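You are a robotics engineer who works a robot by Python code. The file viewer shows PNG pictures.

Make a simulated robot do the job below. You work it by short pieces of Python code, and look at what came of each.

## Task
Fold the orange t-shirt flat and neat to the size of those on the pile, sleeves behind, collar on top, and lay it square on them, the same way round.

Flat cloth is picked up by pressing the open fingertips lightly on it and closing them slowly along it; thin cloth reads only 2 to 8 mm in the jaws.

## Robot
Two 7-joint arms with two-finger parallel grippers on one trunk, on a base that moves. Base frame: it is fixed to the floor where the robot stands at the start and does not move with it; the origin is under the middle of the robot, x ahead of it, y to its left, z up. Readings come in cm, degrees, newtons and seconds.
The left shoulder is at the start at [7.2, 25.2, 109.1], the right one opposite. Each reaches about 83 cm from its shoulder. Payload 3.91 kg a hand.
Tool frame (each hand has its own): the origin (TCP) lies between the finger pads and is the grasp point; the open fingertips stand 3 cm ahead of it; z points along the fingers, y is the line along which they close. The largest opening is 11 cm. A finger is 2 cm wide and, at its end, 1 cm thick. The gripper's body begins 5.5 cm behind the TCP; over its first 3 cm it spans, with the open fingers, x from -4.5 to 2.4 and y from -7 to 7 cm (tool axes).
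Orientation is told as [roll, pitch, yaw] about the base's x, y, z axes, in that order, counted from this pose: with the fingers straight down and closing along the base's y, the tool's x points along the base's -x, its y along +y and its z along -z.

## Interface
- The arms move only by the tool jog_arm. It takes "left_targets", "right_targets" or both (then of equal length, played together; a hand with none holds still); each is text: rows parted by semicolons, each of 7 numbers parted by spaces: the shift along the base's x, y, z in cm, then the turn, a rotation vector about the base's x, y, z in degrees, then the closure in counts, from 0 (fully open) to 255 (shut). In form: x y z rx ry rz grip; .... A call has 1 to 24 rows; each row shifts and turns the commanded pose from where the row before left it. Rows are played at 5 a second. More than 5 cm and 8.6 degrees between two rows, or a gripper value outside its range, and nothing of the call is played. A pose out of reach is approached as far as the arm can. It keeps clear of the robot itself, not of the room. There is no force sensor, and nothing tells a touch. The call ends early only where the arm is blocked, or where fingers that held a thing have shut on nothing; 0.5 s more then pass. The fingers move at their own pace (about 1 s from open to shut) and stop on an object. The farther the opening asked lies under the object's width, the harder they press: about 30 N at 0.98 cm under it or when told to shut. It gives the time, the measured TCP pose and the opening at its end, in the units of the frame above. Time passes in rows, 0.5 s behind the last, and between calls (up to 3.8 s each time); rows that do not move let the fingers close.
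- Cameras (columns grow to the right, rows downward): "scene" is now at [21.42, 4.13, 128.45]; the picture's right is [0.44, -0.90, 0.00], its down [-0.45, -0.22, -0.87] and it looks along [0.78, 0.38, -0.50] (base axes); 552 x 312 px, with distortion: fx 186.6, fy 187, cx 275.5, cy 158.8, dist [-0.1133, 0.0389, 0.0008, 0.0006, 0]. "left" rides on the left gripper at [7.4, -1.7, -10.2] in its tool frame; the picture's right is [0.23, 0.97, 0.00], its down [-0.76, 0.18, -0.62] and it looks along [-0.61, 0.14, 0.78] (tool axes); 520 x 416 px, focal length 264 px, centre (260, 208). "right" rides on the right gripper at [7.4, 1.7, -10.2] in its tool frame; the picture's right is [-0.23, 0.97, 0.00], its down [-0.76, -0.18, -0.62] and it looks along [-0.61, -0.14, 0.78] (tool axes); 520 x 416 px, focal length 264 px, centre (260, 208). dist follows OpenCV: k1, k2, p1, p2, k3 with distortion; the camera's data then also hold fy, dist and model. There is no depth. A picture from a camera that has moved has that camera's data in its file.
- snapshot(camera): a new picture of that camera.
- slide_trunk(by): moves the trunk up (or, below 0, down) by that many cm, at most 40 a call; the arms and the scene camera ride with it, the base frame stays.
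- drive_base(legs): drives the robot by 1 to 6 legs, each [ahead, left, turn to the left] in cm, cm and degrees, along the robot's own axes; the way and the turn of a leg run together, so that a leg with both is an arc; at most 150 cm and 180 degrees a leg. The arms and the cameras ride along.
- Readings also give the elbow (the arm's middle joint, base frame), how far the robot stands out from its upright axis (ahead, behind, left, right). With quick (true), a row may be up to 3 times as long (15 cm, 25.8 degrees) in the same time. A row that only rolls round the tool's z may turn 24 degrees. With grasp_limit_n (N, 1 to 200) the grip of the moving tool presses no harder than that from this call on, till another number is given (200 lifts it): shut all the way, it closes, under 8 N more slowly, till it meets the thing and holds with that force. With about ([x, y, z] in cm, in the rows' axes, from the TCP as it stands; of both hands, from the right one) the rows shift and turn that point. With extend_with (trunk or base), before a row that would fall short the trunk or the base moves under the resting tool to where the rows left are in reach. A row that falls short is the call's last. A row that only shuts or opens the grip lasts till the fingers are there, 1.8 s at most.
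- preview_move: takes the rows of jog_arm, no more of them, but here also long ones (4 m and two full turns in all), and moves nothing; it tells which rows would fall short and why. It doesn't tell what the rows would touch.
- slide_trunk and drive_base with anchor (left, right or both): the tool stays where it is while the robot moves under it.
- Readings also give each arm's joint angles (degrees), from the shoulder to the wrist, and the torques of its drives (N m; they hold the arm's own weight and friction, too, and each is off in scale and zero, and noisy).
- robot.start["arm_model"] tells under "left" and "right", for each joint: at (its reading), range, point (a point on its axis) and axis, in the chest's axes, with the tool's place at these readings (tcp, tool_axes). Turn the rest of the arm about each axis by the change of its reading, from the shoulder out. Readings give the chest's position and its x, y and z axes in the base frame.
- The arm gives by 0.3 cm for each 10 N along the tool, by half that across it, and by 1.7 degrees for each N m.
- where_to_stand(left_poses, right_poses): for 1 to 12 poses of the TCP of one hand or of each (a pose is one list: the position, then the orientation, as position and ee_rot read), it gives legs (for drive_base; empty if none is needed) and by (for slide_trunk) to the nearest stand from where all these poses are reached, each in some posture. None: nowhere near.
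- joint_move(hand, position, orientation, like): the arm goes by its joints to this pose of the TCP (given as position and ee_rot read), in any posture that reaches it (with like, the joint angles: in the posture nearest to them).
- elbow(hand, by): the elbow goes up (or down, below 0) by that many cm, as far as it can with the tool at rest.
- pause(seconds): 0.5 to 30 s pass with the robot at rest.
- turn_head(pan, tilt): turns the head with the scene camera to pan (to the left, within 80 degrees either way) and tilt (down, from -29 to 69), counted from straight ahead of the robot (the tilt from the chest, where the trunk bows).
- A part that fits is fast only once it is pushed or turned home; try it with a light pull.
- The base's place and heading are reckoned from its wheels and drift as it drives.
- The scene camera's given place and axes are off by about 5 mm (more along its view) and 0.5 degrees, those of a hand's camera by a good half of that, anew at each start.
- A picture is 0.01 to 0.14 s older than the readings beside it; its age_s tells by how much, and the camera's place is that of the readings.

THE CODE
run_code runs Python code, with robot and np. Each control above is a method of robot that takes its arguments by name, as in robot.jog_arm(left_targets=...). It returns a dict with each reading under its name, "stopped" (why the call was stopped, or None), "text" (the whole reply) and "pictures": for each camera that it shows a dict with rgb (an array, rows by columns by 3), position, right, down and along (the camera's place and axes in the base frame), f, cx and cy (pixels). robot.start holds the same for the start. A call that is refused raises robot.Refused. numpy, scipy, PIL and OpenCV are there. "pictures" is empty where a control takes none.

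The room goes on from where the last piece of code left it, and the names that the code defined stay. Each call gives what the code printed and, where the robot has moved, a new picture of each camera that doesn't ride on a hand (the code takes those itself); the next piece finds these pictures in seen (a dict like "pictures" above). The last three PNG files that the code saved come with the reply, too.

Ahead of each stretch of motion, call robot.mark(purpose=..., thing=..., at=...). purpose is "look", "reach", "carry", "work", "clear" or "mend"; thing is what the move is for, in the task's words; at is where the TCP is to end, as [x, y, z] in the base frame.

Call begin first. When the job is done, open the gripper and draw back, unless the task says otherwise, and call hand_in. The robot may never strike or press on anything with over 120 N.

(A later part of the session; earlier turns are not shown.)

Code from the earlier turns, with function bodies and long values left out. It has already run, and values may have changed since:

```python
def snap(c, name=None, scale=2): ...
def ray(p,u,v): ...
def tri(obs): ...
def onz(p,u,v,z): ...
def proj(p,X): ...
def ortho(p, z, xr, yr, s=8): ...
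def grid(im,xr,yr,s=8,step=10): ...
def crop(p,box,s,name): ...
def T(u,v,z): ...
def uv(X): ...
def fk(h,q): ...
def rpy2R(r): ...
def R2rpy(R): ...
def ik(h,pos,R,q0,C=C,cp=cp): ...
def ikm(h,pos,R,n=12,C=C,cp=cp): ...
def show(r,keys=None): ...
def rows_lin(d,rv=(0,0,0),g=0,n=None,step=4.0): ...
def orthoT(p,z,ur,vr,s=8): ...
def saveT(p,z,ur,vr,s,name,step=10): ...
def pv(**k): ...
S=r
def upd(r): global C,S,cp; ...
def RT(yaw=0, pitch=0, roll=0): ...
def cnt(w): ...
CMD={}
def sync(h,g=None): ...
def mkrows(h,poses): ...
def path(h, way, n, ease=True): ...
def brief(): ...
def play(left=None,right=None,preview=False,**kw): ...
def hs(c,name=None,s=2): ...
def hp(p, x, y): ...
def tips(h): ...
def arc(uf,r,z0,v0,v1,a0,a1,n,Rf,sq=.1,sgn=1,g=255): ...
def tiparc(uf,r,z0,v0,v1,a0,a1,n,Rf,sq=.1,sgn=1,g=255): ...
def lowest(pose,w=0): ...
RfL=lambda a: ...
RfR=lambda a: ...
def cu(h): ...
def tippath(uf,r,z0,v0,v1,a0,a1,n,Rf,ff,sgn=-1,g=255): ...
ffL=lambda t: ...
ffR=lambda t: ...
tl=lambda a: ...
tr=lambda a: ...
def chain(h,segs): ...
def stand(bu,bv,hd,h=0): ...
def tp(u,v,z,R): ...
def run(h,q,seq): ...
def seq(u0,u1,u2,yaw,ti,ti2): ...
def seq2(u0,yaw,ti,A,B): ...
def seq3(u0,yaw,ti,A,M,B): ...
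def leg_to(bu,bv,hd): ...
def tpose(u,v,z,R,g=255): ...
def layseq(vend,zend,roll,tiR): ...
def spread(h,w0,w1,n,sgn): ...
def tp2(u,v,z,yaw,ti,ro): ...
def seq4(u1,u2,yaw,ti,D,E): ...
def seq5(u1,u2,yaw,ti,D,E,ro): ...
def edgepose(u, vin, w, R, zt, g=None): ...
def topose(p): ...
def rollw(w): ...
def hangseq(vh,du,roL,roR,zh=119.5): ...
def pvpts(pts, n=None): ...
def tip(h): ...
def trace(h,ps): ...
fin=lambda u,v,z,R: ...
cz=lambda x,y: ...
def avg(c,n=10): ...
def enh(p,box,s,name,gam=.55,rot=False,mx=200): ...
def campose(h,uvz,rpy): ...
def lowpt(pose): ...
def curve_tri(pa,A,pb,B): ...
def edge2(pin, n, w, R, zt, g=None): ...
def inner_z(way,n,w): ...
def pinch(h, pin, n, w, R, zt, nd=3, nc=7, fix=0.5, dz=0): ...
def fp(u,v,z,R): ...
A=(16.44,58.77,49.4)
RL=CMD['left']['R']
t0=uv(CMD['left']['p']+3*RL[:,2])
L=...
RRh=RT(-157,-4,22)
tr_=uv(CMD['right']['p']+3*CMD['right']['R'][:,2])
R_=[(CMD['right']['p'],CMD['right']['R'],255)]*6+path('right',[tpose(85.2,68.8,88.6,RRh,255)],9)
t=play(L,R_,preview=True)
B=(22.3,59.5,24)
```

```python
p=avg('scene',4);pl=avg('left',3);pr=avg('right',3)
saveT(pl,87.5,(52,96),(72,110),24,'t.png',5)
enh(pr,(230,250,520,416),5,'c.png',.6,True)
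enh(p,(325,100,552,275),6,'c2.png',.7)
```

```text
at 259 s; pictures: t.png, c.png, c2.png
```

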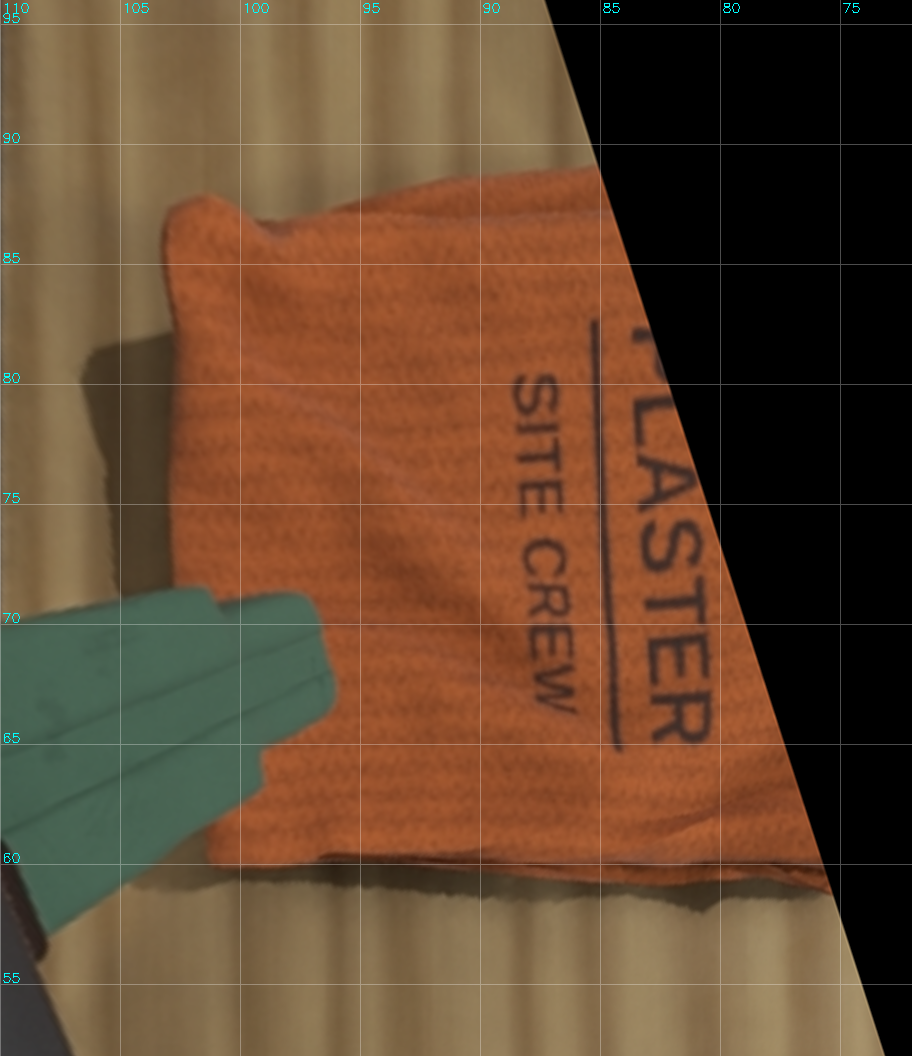

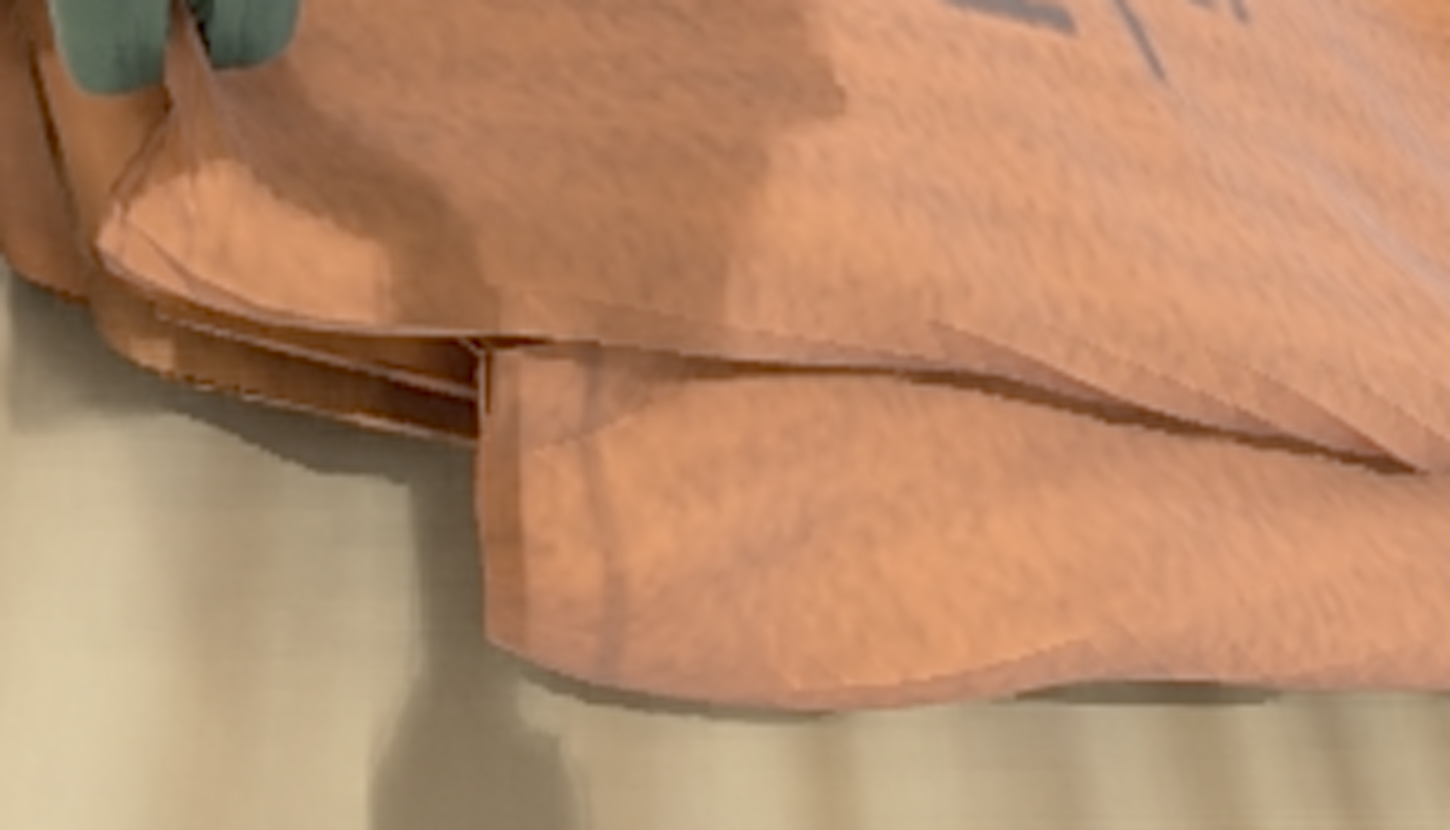

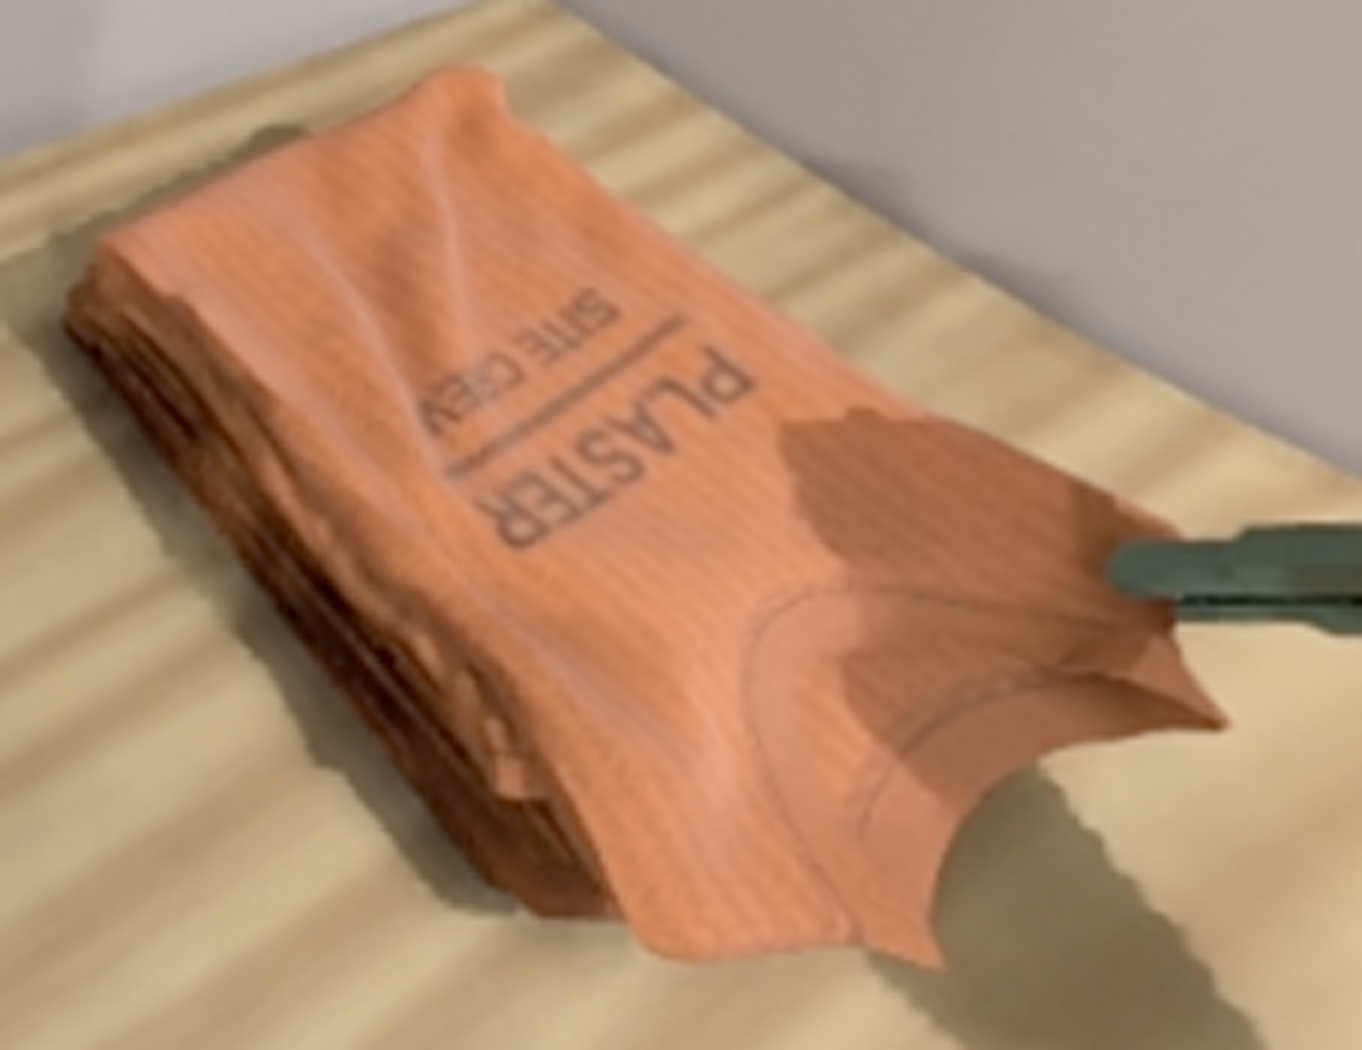

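```python
leg=leg_to(22.0,59.5,24);print(leg)
robot.mark(purpose='mend',thing='orange t-shirt',at=[float(x) for x in T(79,72,110.7)])
r=upd(robot.drive_base(legs=[leg],anchor='right'));sync('left');sync('right');brief()
print(r['text'][:600])
hs('scene','s0.png'); hs('left','l0.png'); hs('right','r0.png')
```

```text
[4.93, -2.76, -25.4]
left uvz [ 78.69  71.29 110.72] cmd [ 78.69  71.29 110.72] rot [-20.7, 15.8, 87.3] w 0.0 q [133.9, -4.7, -74.0, 55.1, -79.4, 85.1, -68.4] tq [20.34, 2.48, 6.79, 0.09, 0.1, -0.65, 0.12] el [ 49.58  93.61 117.32]
right uvz [84.88 67.84 91.32] cmd [84.88 67.84 91.32] rot [-19.0, 12.0, -142.1] w 0.3 q [122.9, 41.9, -93.4, 90.3, -85.5, 66.0, 49.6] tq [16.2, 0.53, 7.88, 0.07, -0.09, -0.48, 0.17] el [ 71.33  32.45 109.79]
t 263.1 stopped None base [21.77 60.03] 42.0
time: 263.1
left_position: [53.13, 91.93, 110.72]
left_ee_rot: [-20.7, 15.8, 87.3]
left_gripper_width: 0.0
left_joint angles: [133.9, -4.7, -74.0, 55.1, -79.4, 85.1, -68.4]
left_joint torques: [20.34, 2.48, 6.79, 0.09, 0.1, -0.65, 0.12]
left_elbow: [18.59, 104.29, 117.32]
right_position: [60.08, 90.54, 91.32]
right_ee_rot: [-19.0, 12.0, -142.1]
right_gripper_width: 0.3
right_joint angles: [122.9, 41.9, -93.4, 90.3, -85.5, 66.0, 49.6]
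right_joint torques: [16.2, 0.53, 7.88, 0.07, -0.09, -0.48, 0.17]
right_elbow: [58.0, 52.7, 109.79]
trunk travel left (down, up): [-35.3, 16.1]
robot x, y, headin
at 263 s; pictures: scene, s0.png, l0.png, r0.png
```

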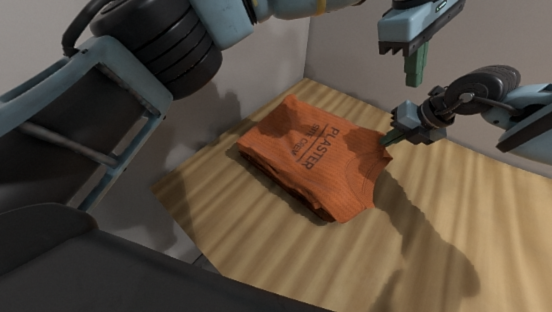

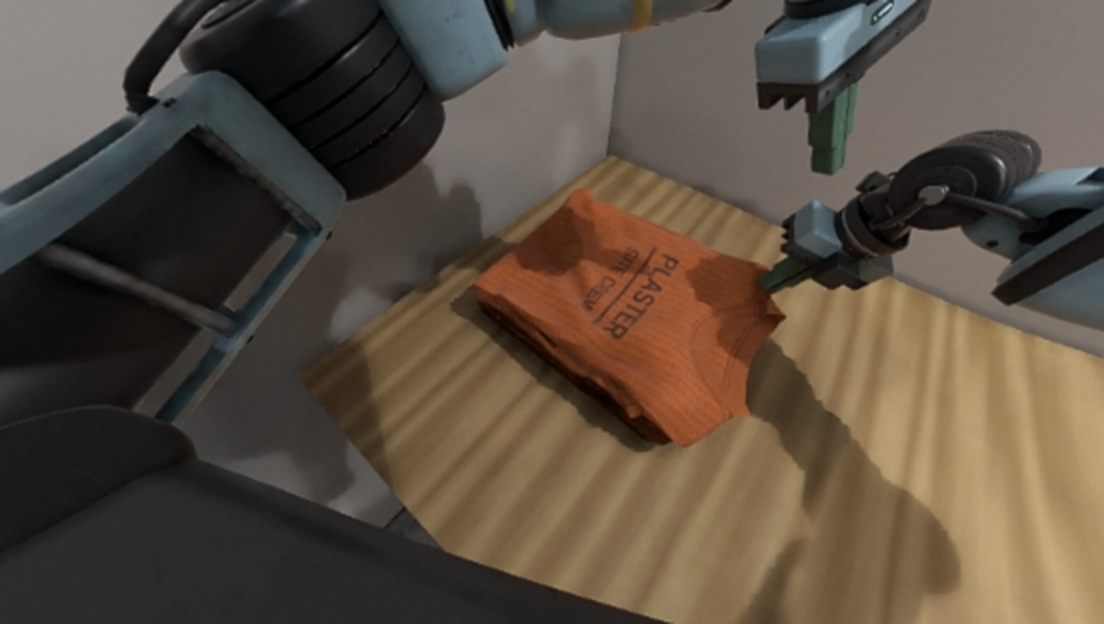

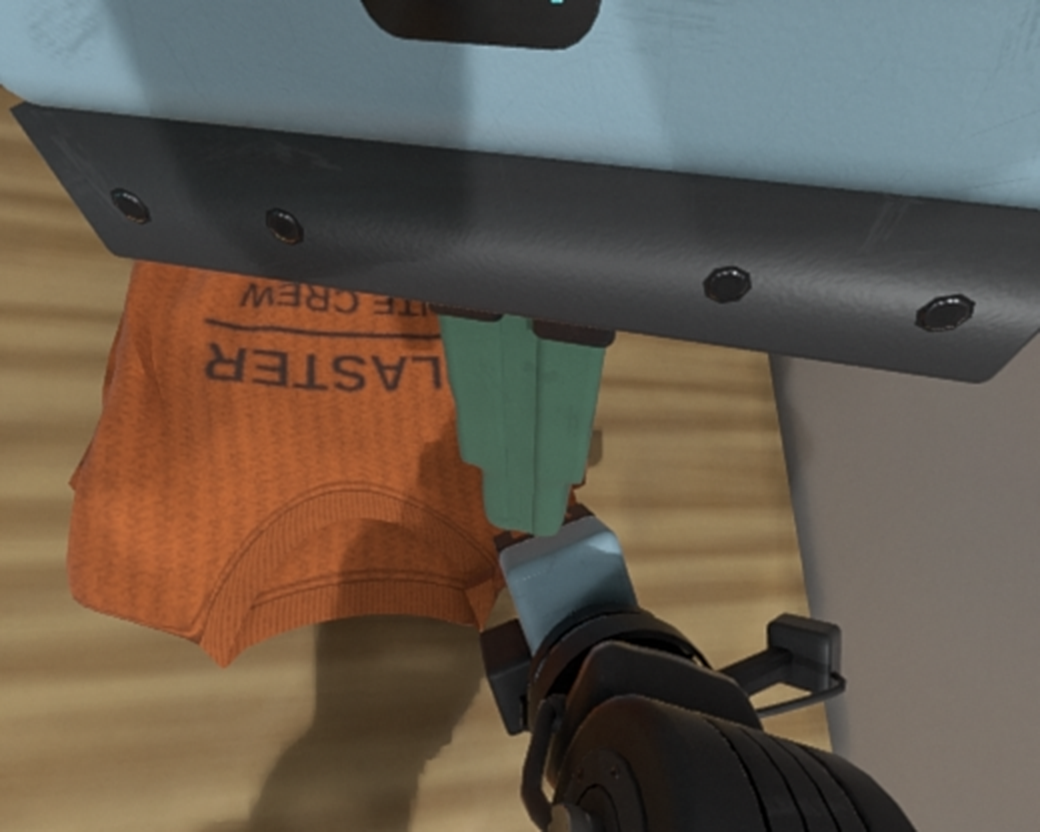

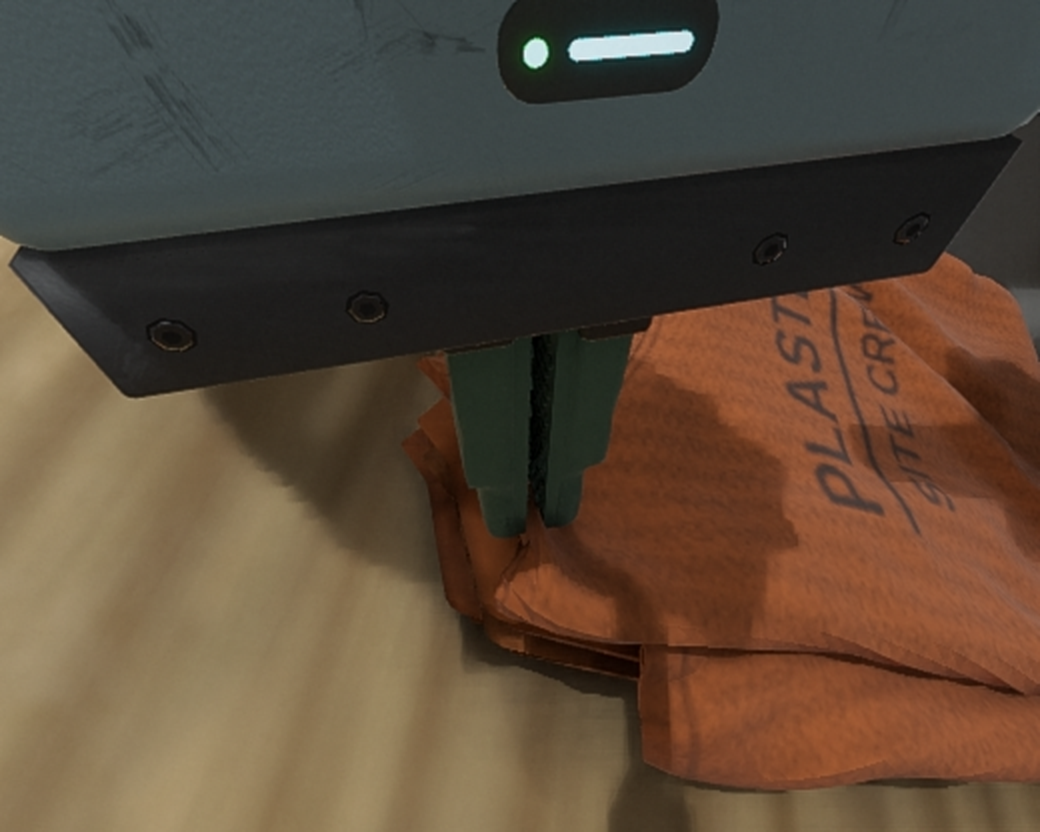

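```python
print(tip('left'),tip('right'))
RLs=RT(80,-27,-20);RRl=RT(-165,-18,27)
L=chain('left',[([tpose(86,81,102,RT(75,-26,-18),255),tpose(90.5,81.5,92.5,RLs,255)],11,True)])
R_=chain('right',[([tpose(83.3,69.2,91.5,RT(-160,-10,24),255),tpose(79,69.8,93.2,RRl,255)],11,True)])
t=play(L,R_,preview=True);print(t);trace('left',L[2::4]);trace('right',R_[2::4])
if t.startswith('every'):
    robot.mark(purpose='mend',thing='orange t-shirt',at=[float(x) for x in L[-1][0]])
    r=play(L,R_);brief()
    hs('scene','s0.png'); hs('left','l0.png'); hs('right','r0.png')
```

```text
[ 79.41  70.2  108.02] [85.1  68.96 88.55]
every row is in reach
l tip [ 82.1  74.6 105.5] [131.  -0. -76.  57. -83.  80. -70.] 0.0 el [ 49.  96. 116.] wr [ 75.  82. 125.] low 109.2
l tip [87.  81.1 99.8] [126.   3. -79.  53. -89.  70. -73.] 0.0 el [ 49.  98. 112.] wr [ 77.  87. 119.] low 102.7
l tip [90.5 81.5 92.5] [119.  -4. -79.  38. -90.  64. -80.] 0.0 el [ 50.  95. 109.] wr [ 81.  88. 111.] low 95.1
r tip [84.1 69.1 90.2] [125.  44. -93.  96. -89.  65.  57.] 0.0 el [ 71.  31. 111.] wr [ 81.  61. 110.] low 94.6
r tip [81.4 69.5 92.2] [127.  46. -93. 107. -98.  64.  73.] 0.0 el [ 71.  30. 111.] wr [ 76.  60. 112.] low 95.8
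r tip [79.  69.8 93.2] [ 127.   47.  -93.  115. -106.   65.   86.] 0.0 el [ 70.  30. 112.] wr [ 72.  60. 112.] low 96.1
left uvz [89.17 82.37 94.94] cmd [89.14 82.41 95.01] rot [-29.8, 15.1, 98.6] w 0.0 q [118.8, -3.7, -79.0, 38.7, -90.1, 63.8, -79.3] tq [23.69, 0.61, 5.07, 1.54, 0.04, -0.75, 0.16] el [ 50.45  94.61 108.39]
right uvz [78.12 68.5  95.73] cmd [78.07 68.5  95.74] rot [-23.6, 22.5, -156.3] w 0.3 q [127.6, 47.1, -93.3, 115.3, -105.9, 64.6, 86.3] tq [13.89, 0.41, 7.56, -0.75, -0.36, -0.5, 0.09] el [ 70.45  29.38 111.68]
t 265.7 stopped None base [21.77 60.03] 42.0
at 267 s; pictures: scene, s0.png, l0.png, r0.png
```

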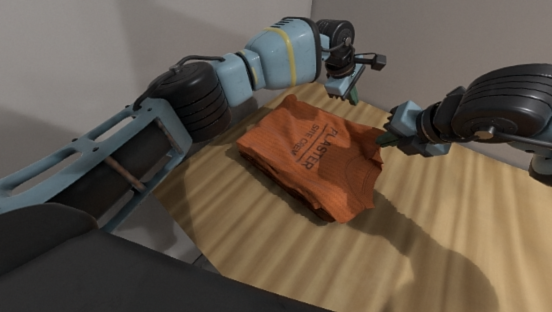

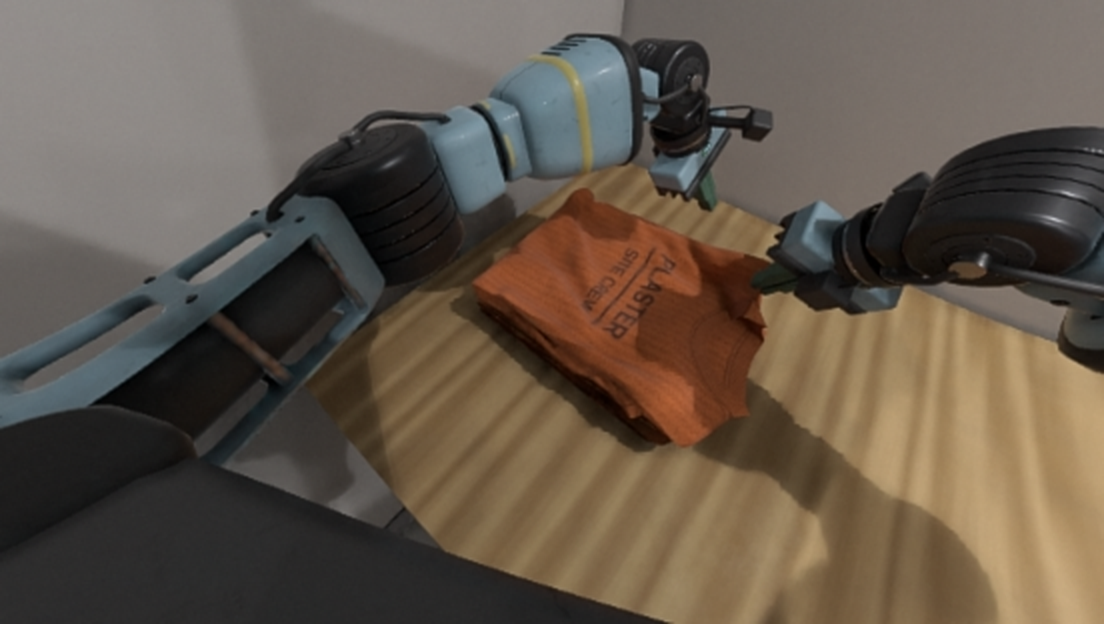

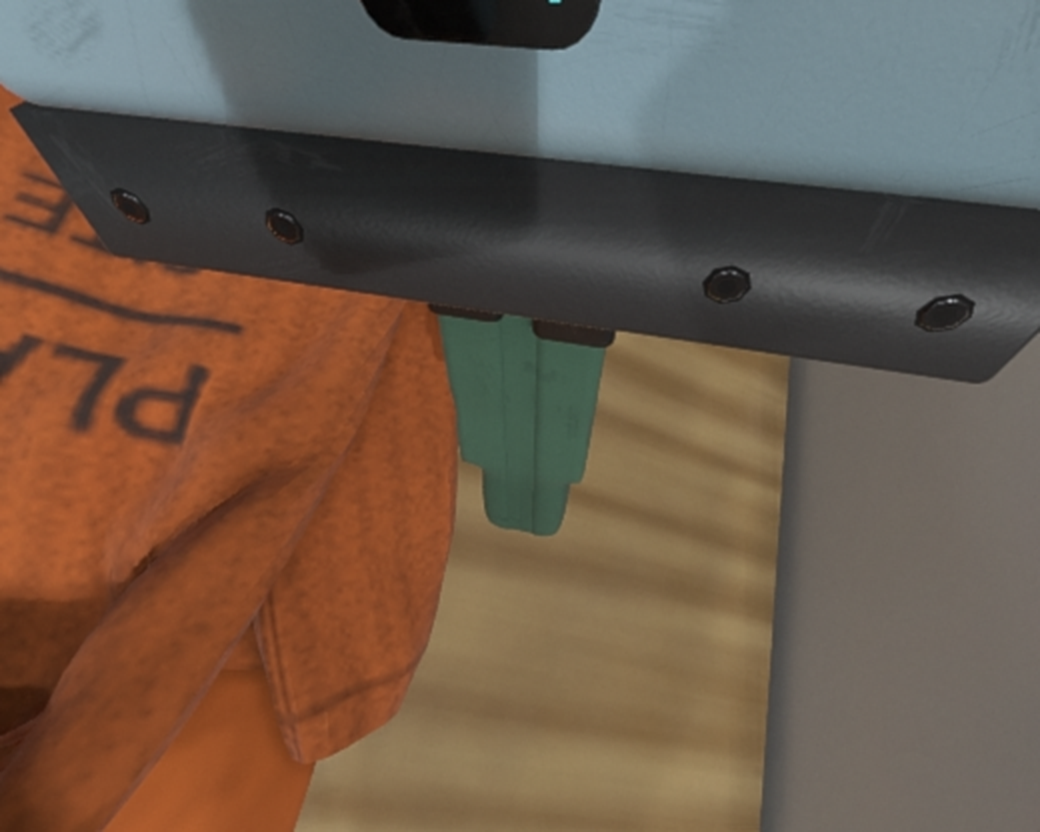

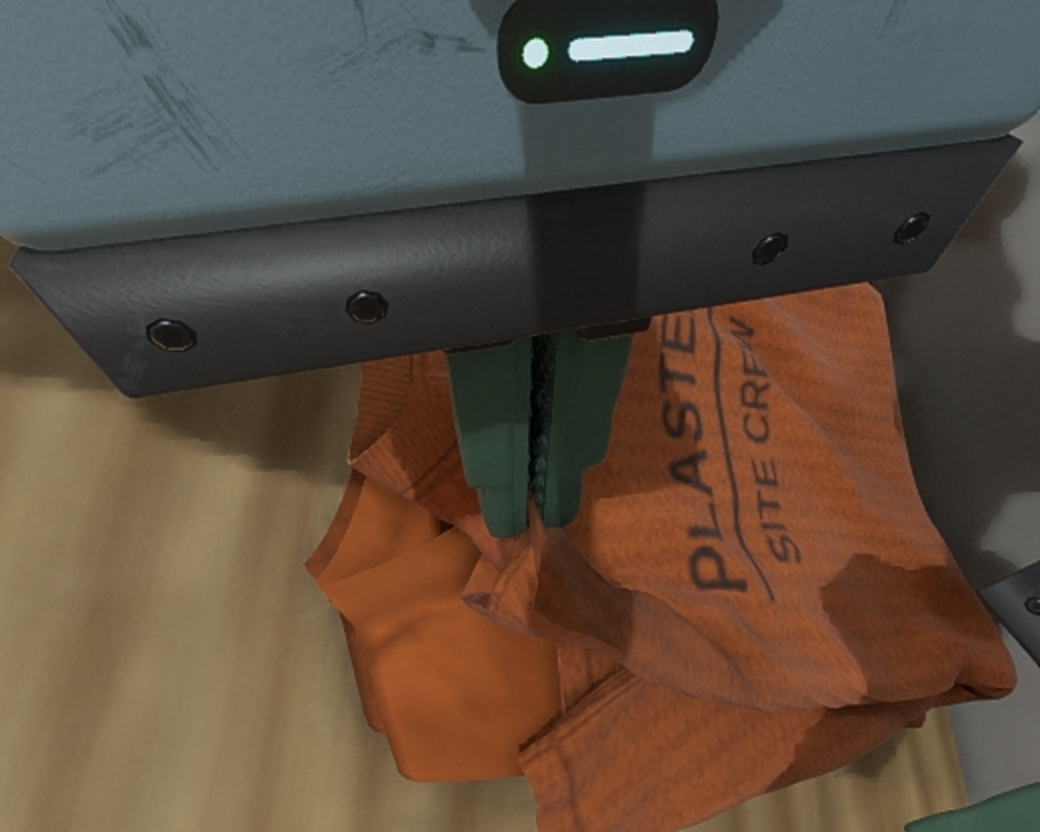

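```python
pl=avg('left',3);pr=avg('right',3)
for k,o in {'flap corner':[(pl,*hp(pl,302,763)),(pr,*hp(pr,519,748))],'line far':[(pl,*hp(pl,242,329)),(pr,*hp(pr,773,599))],'pile sh edge':[(pl,*hp(pl,313,768)),(pr,*hp(pr,523,777))]}.items():
    x,e=tri(o);print(k,uv(x),e)
saveT(pl,86.5,(72,98),(66,92),36,'t.png',2)
saveT(pr,86.5,(72,98),(62,106),24,'t2.png',2)
enh(pr,(150,230,520,416),4,'c.png',.7,True)
```

```text
flap corner [87.13 73.04 87.18] [0.41, 0.41]
line far [81.47 84.77 89.06] [0.2, 0.2]
pile sh edge [87.67 73.03 87.58] [0.16, 0.16]
at 267 s; pictures: t.png, t2.png, c.png
```

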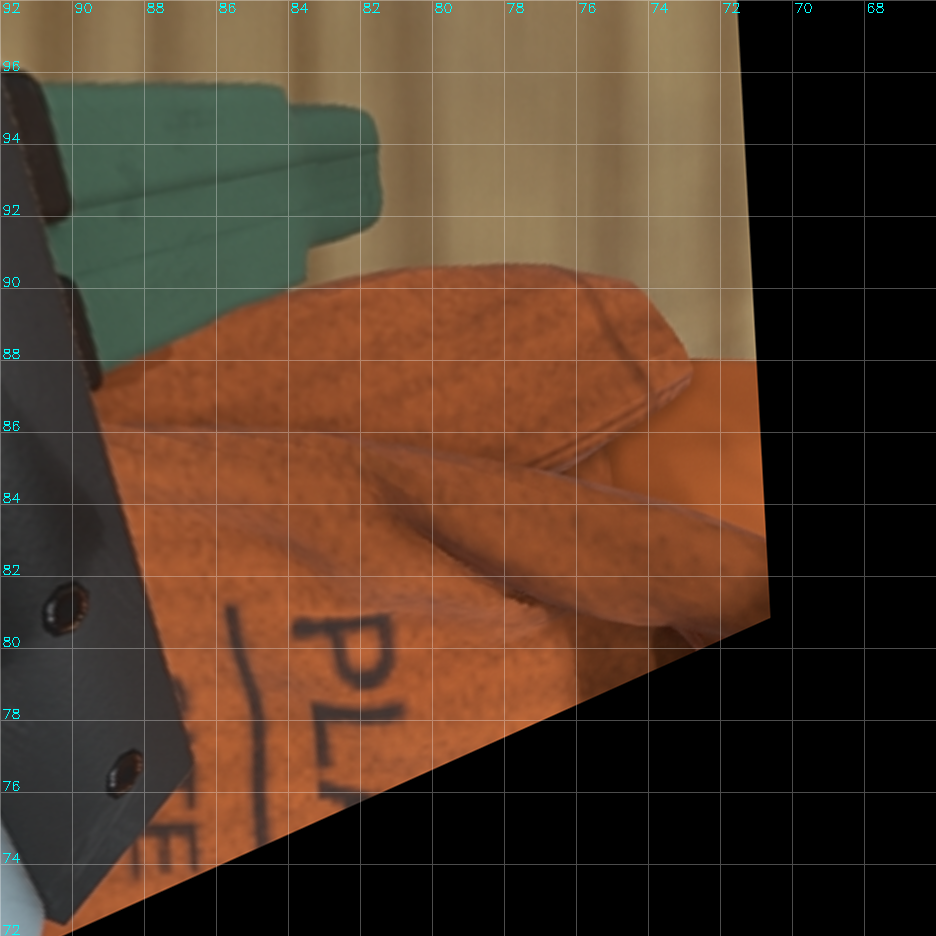

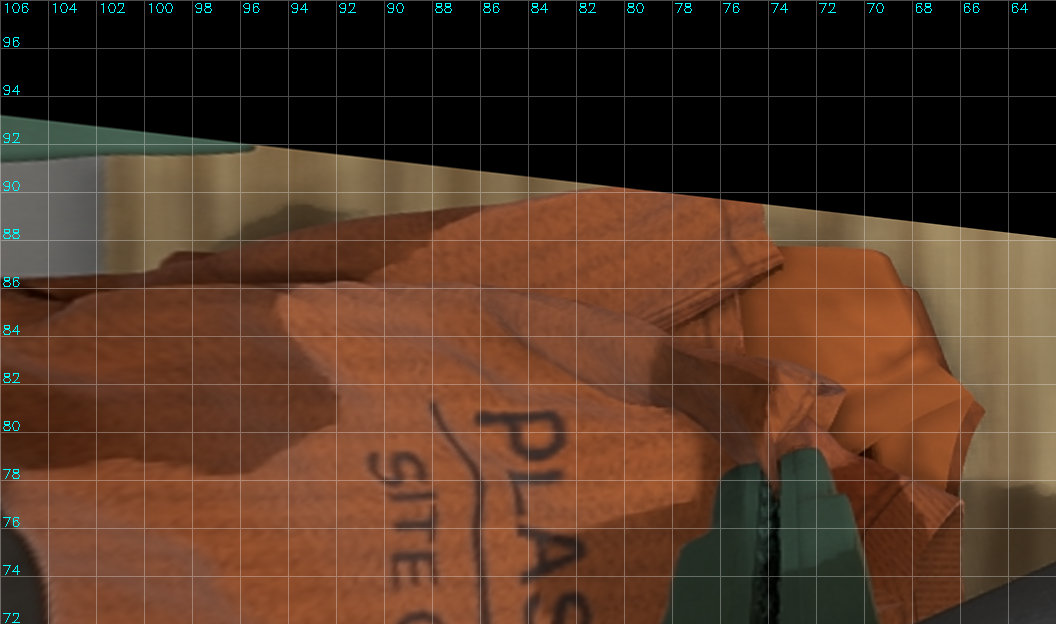

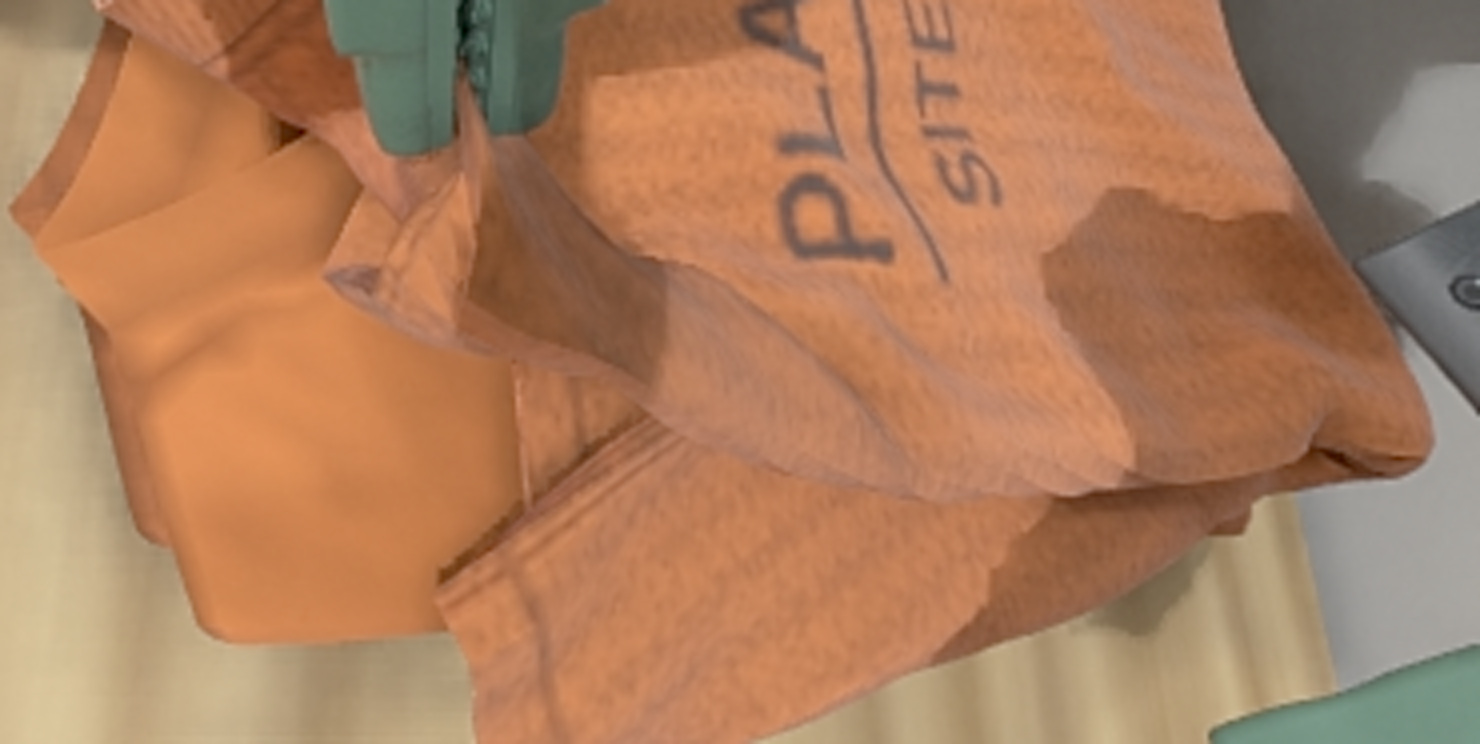

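```python
def hull(h,pose):
    p_,R,g=pose;s=1 if h=='left' else -1
    pts=[(x,y,z) for x in np.linspace(-4.5,2.4,4) for y in np.linspace(-7,7,8) for z in(-5.5,-8.5)]
    pts+=[(x,y,z) for x in(-1,1) for y in(-1.5,1.5) for z in np.linspace(-5,3,6)]
    pts+=[(7.4+a,-1.7*s+b,-10.2+c) for a in(-2,2.5) for b in(-2.2,2.2) for c in(-3,1)]
    pts+=[(5*np.cos(a),5*np.sin(a),z) for a in np.linspace(0,6.28,10) for z in(-12,-16,-20,-24)]
    return np.array(pts)@R.T+p_
def gap(a,b):
    A_=hull('left',a);B_=hull('right',b);return round(float(np.min(np.linalg.norm(A_[:,None]-B_[None],axis=2))),1)
def lowtip(u,v,z,R,g=255):
    # pose whose shut fingertips' lowest corner is at (u,v,z)
    c=min((R@np.array([x,y,3.]) for x in(-.85,.85) for y in(-.8,.8)),key=lambda a:a[2])
    return (np.array([u,v,z])-uv(c*100)/100,R,g)
Ra=RT(80,-22,-20);Rb=RT(75,-12,-24)
L1=chain('left',[([lowtip(88.3,77.8,89.5,Ra),lowtip(87.0,76.8,87.3,Ra)],5,True),([lowtip(87.0,76.8,86.25,Ra)],3,True)])
RRm=RT(-168,-24,32)
R1=path('right',[tpose(76.5,70.2,94.3,RRm,255)],8)
print(play(L1,R1,preview=True));trace('left',L1[-1:]);print(gap(L1[-1],R1[-1]))
w_=lowtip(80.8,78.5,86.25,Rb);print(gap((T(*w_[0]),Rb,255),R1[-1]),lowpt((T(*w_[0]),Rb,255)),lowpt(L1[-1]))
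```

```text
every row is in reach
l tip [87.6 76.  86.8] [114.  -5. -83.  46. -92.  63. -72.] 0.0 el [ 50.  94. 106.] wr [ 79.  83. 106.] low 90.1
5.5
3.3 [array([74.1, 86.1, 90.8]), array([72.4, 79.9, 93.2])] [array([78.7, 83.2, 90.1]), array([77.6, 76.6, 92. ])]
at 267 s; pictures: scene
```

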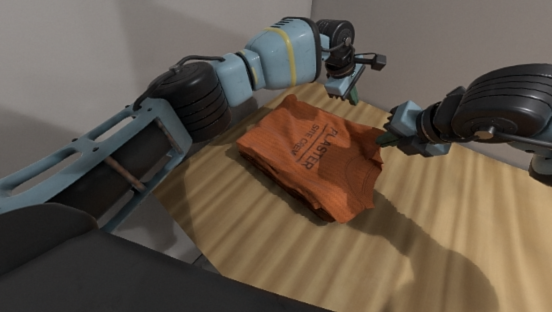

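```python
Ra=RT(122,-20,-17);Rb=RT(122,-10,-20)
L1=chain('left',[([lowtip(88.3,77.8,89.5,RT(112,-22,-18)),lowtip(87.0,76.8,87.5,Ra)],7,True),([lowtip(87.0,76.8,86.3,Ra)],3,True)])
R1=path('right',[tpose(76.5,70.2,94.3,RRm,255)],10)
t=play(L1,R1,preview=True);print(t);trace('left',L1[-1:]);print(gap(L1[-1],R1[-1]))
w_=lowtip(80.8,78.5,86.25,Rb);print(gap((T(*w_[0]),Rb,255),R1[-1]),lowpt((T(*w_[0]),Rb,255)),lowpt(L1[-1]))
if t.startswith('every'):
    robot.mark(purpose='mend',thing='orange t-shirt',at=[float(x) for x in L1[-1][0]])
    r=play(L1,R1);brief()
    hs('scene','s0.png'); hs('left','l0.png'); hs('right','r0.png')
```

```text
every row is in reach
l tip [88.1 76.6 86.8] [116.  -9. -82.  38. -92.  66. -34.] 0.0 el [ 51.  92. 106.] wr [ 81.  83. 107.] low 91.6
4.0
3.4 [array([82.6, 87.6, 92.5]), array([70.9, 79.9, 93.1])] [array([77.3, 78.2, 91.6]), array([88.5, 86.5, 93.4])]
left uvz [87.04 77.44 89.45] cmd [87.03 77.45 89.45] rot [-7.6, 25.0, 141.3] w 0.0 q [115.4, -8.9, -82.7, 37.7, -91.4, 66.1, -34.3] tq [22.63, -1.09, 5.4, 0.92, 0.11, -0.45, 0.02] el [ 51.05  91.57 106.5 ]
right uvz [75.35 68.75 96.61] cmd [75.28 68.75 96.62] rot [-29.7, 26.7, -164.3] w 0.3 q [127.3, 48.2, -93.2, 124.7, -117.7, 65.5, 102.9] tq [13.5, -0.14, 7.24, -0.46, -0.66, -0.35, 0.11] el [ 70.28  28.8  111.7 ]
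t 269.0 stopped None base [21.77 60.03] 42.0
at 270 s; pictures: scene, s0.png, l0.png, r0.png
```

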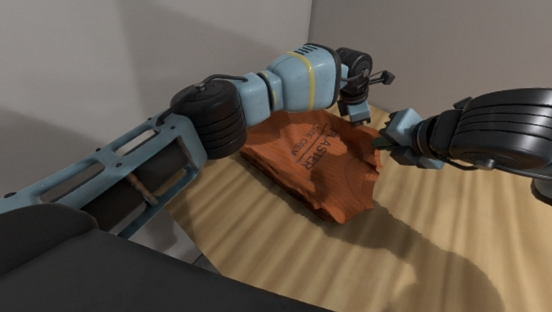

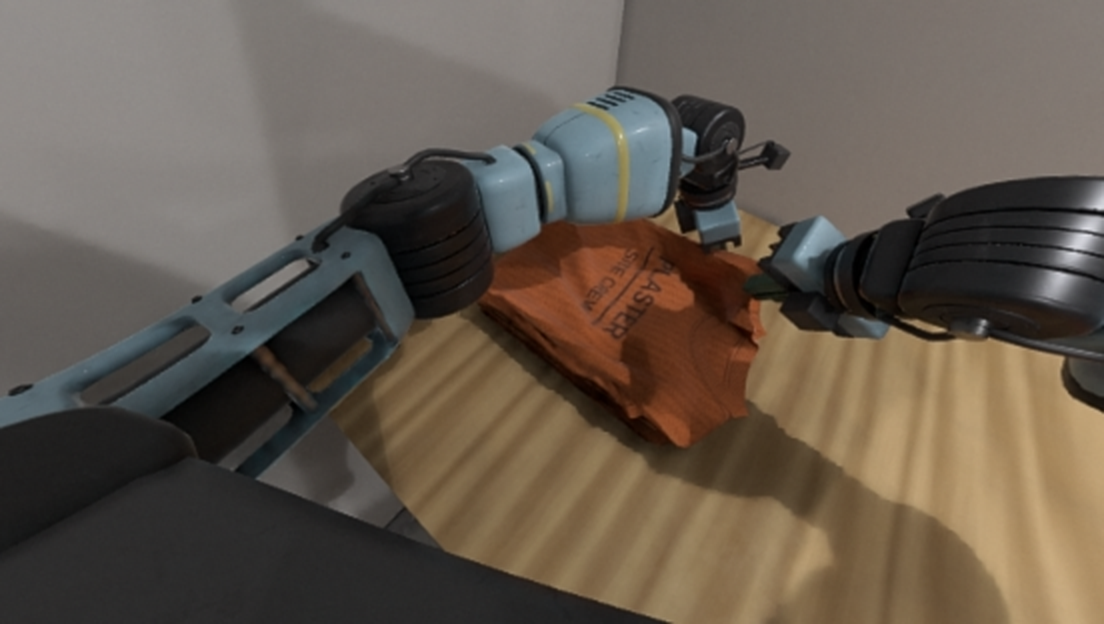

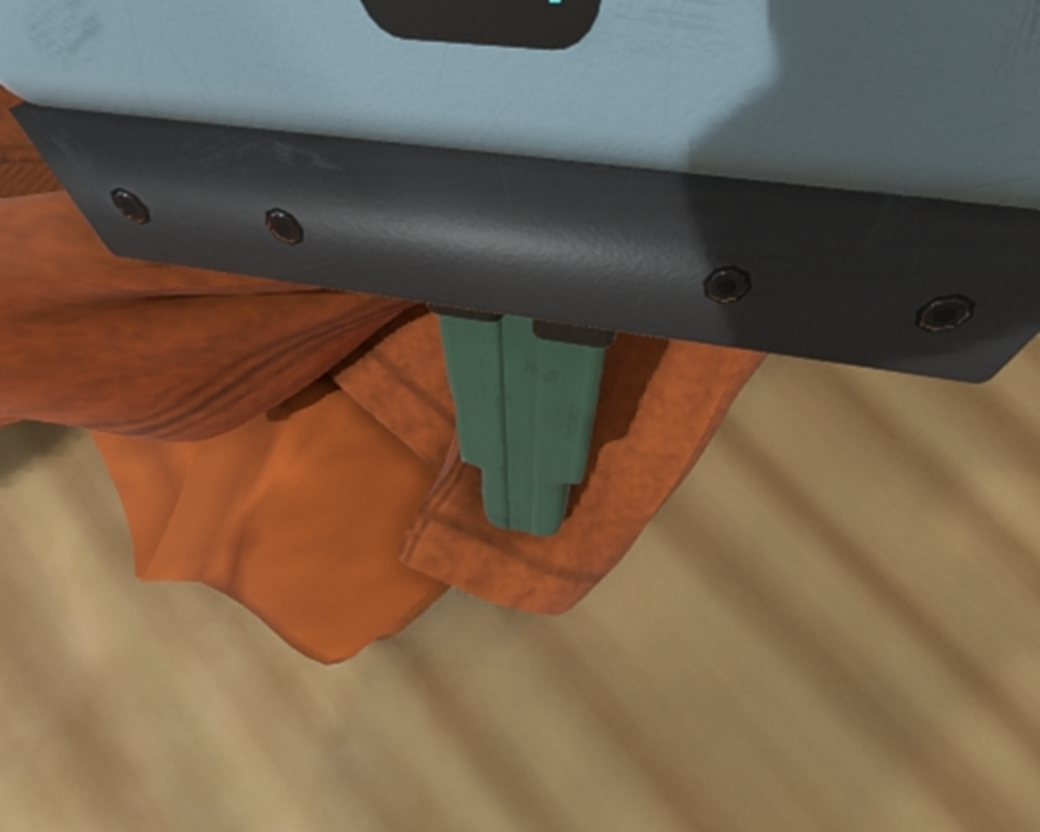

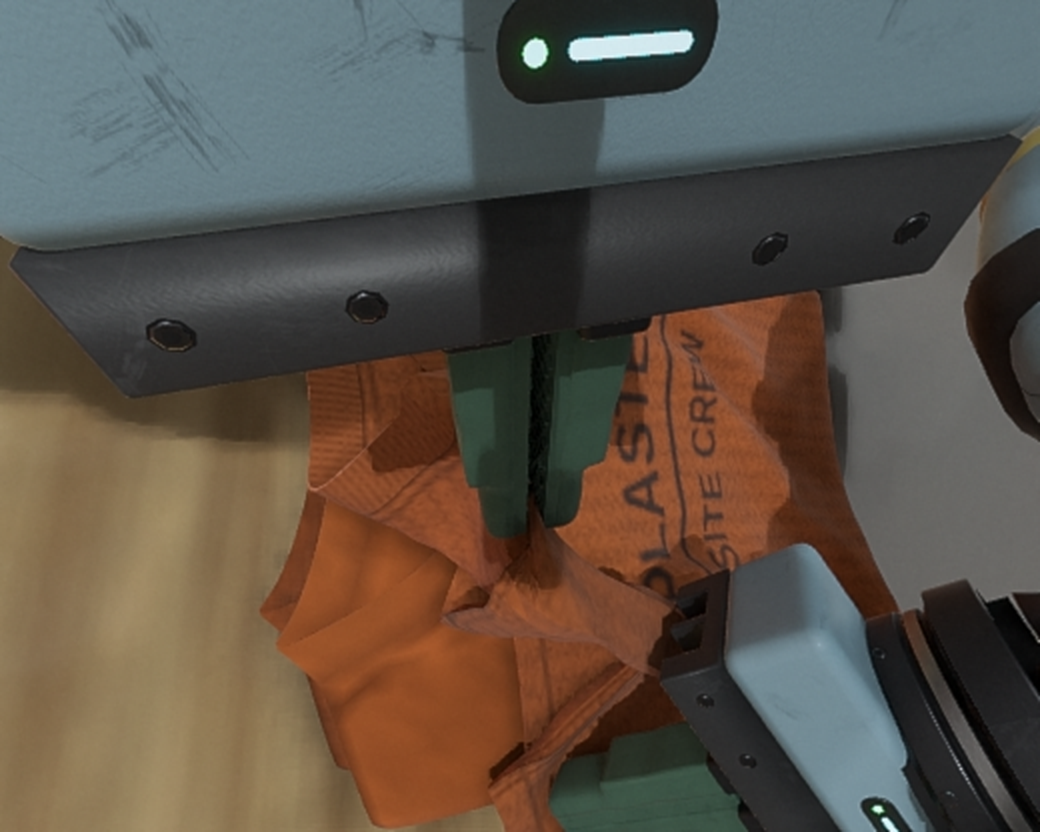

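```python
Rb=RT(108,-5,-20)
way=[lowtip(86.3,76.9,86.1,RT(120,-18,-17.5)),lowtip(84,77.5,86.1,RT(115,-12,-19)),lowtip(81.2,78.3,86.1,Rb)]
L=path('left',way,12)
t=play(L,preview=True);print(t,[gap(a,R1[-1]) for a in L[1::2]],lowpt(L[-1]));trace('left',L[-1:])
if t.startswith('every'):
    robot.mark(purpose='mend',thing='orange t-shirt',at=[float(x) for x in L[-1][0]])
    r=play(L);brief()
    hs('scene','s0.png'); hs('left','l0.png'); hs('right','r0.png')
```

```text
every row is in reach [3.7, 3.3, 3.3, 3.7, 4.1, 4.6] [array([85.2, 86.4, 92.6]), array([72. , 81.9, 93. ])]
l tip [80.7 77.3 86.4] [115.  -2. -81.  50. -84.  80. -46.] 0.0 el [ 50.  96. 106.] wr [ 79.  85. 107.] low 92.6
left uvz [80.44 78.26 89.25] cmd [80.44 78.32 89.23] rot [1.4, 20.7, 127.0] w 0.0 q [114.4, -1.2, -81.0, 50.2, -84.9, 79.3, -45.4] tq [20.96, -0.31, 6.04, 1.88, 0.31, -0.08, 0.09] el [ 49.91  95.95 105.91]
right uvz [75.36 68.73 96.62] cmd [75.28 68.75 96.62] rot [-29.7, 26.7, -164.3] w 0.3 q [127.3, 48.2, -93.2, 124.7, -117.6, 65.5, 102.8] tq [13.08, -0.07, 7.13, -0.52, -0.63, -0.27, 0.16] el [ 70.19  28.84 111.7 ]
t 272.5 stopped None base [21.77 60.03] 42.0
at 273 s; pictures: scene, s0.png, l0.png, r0.png
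```

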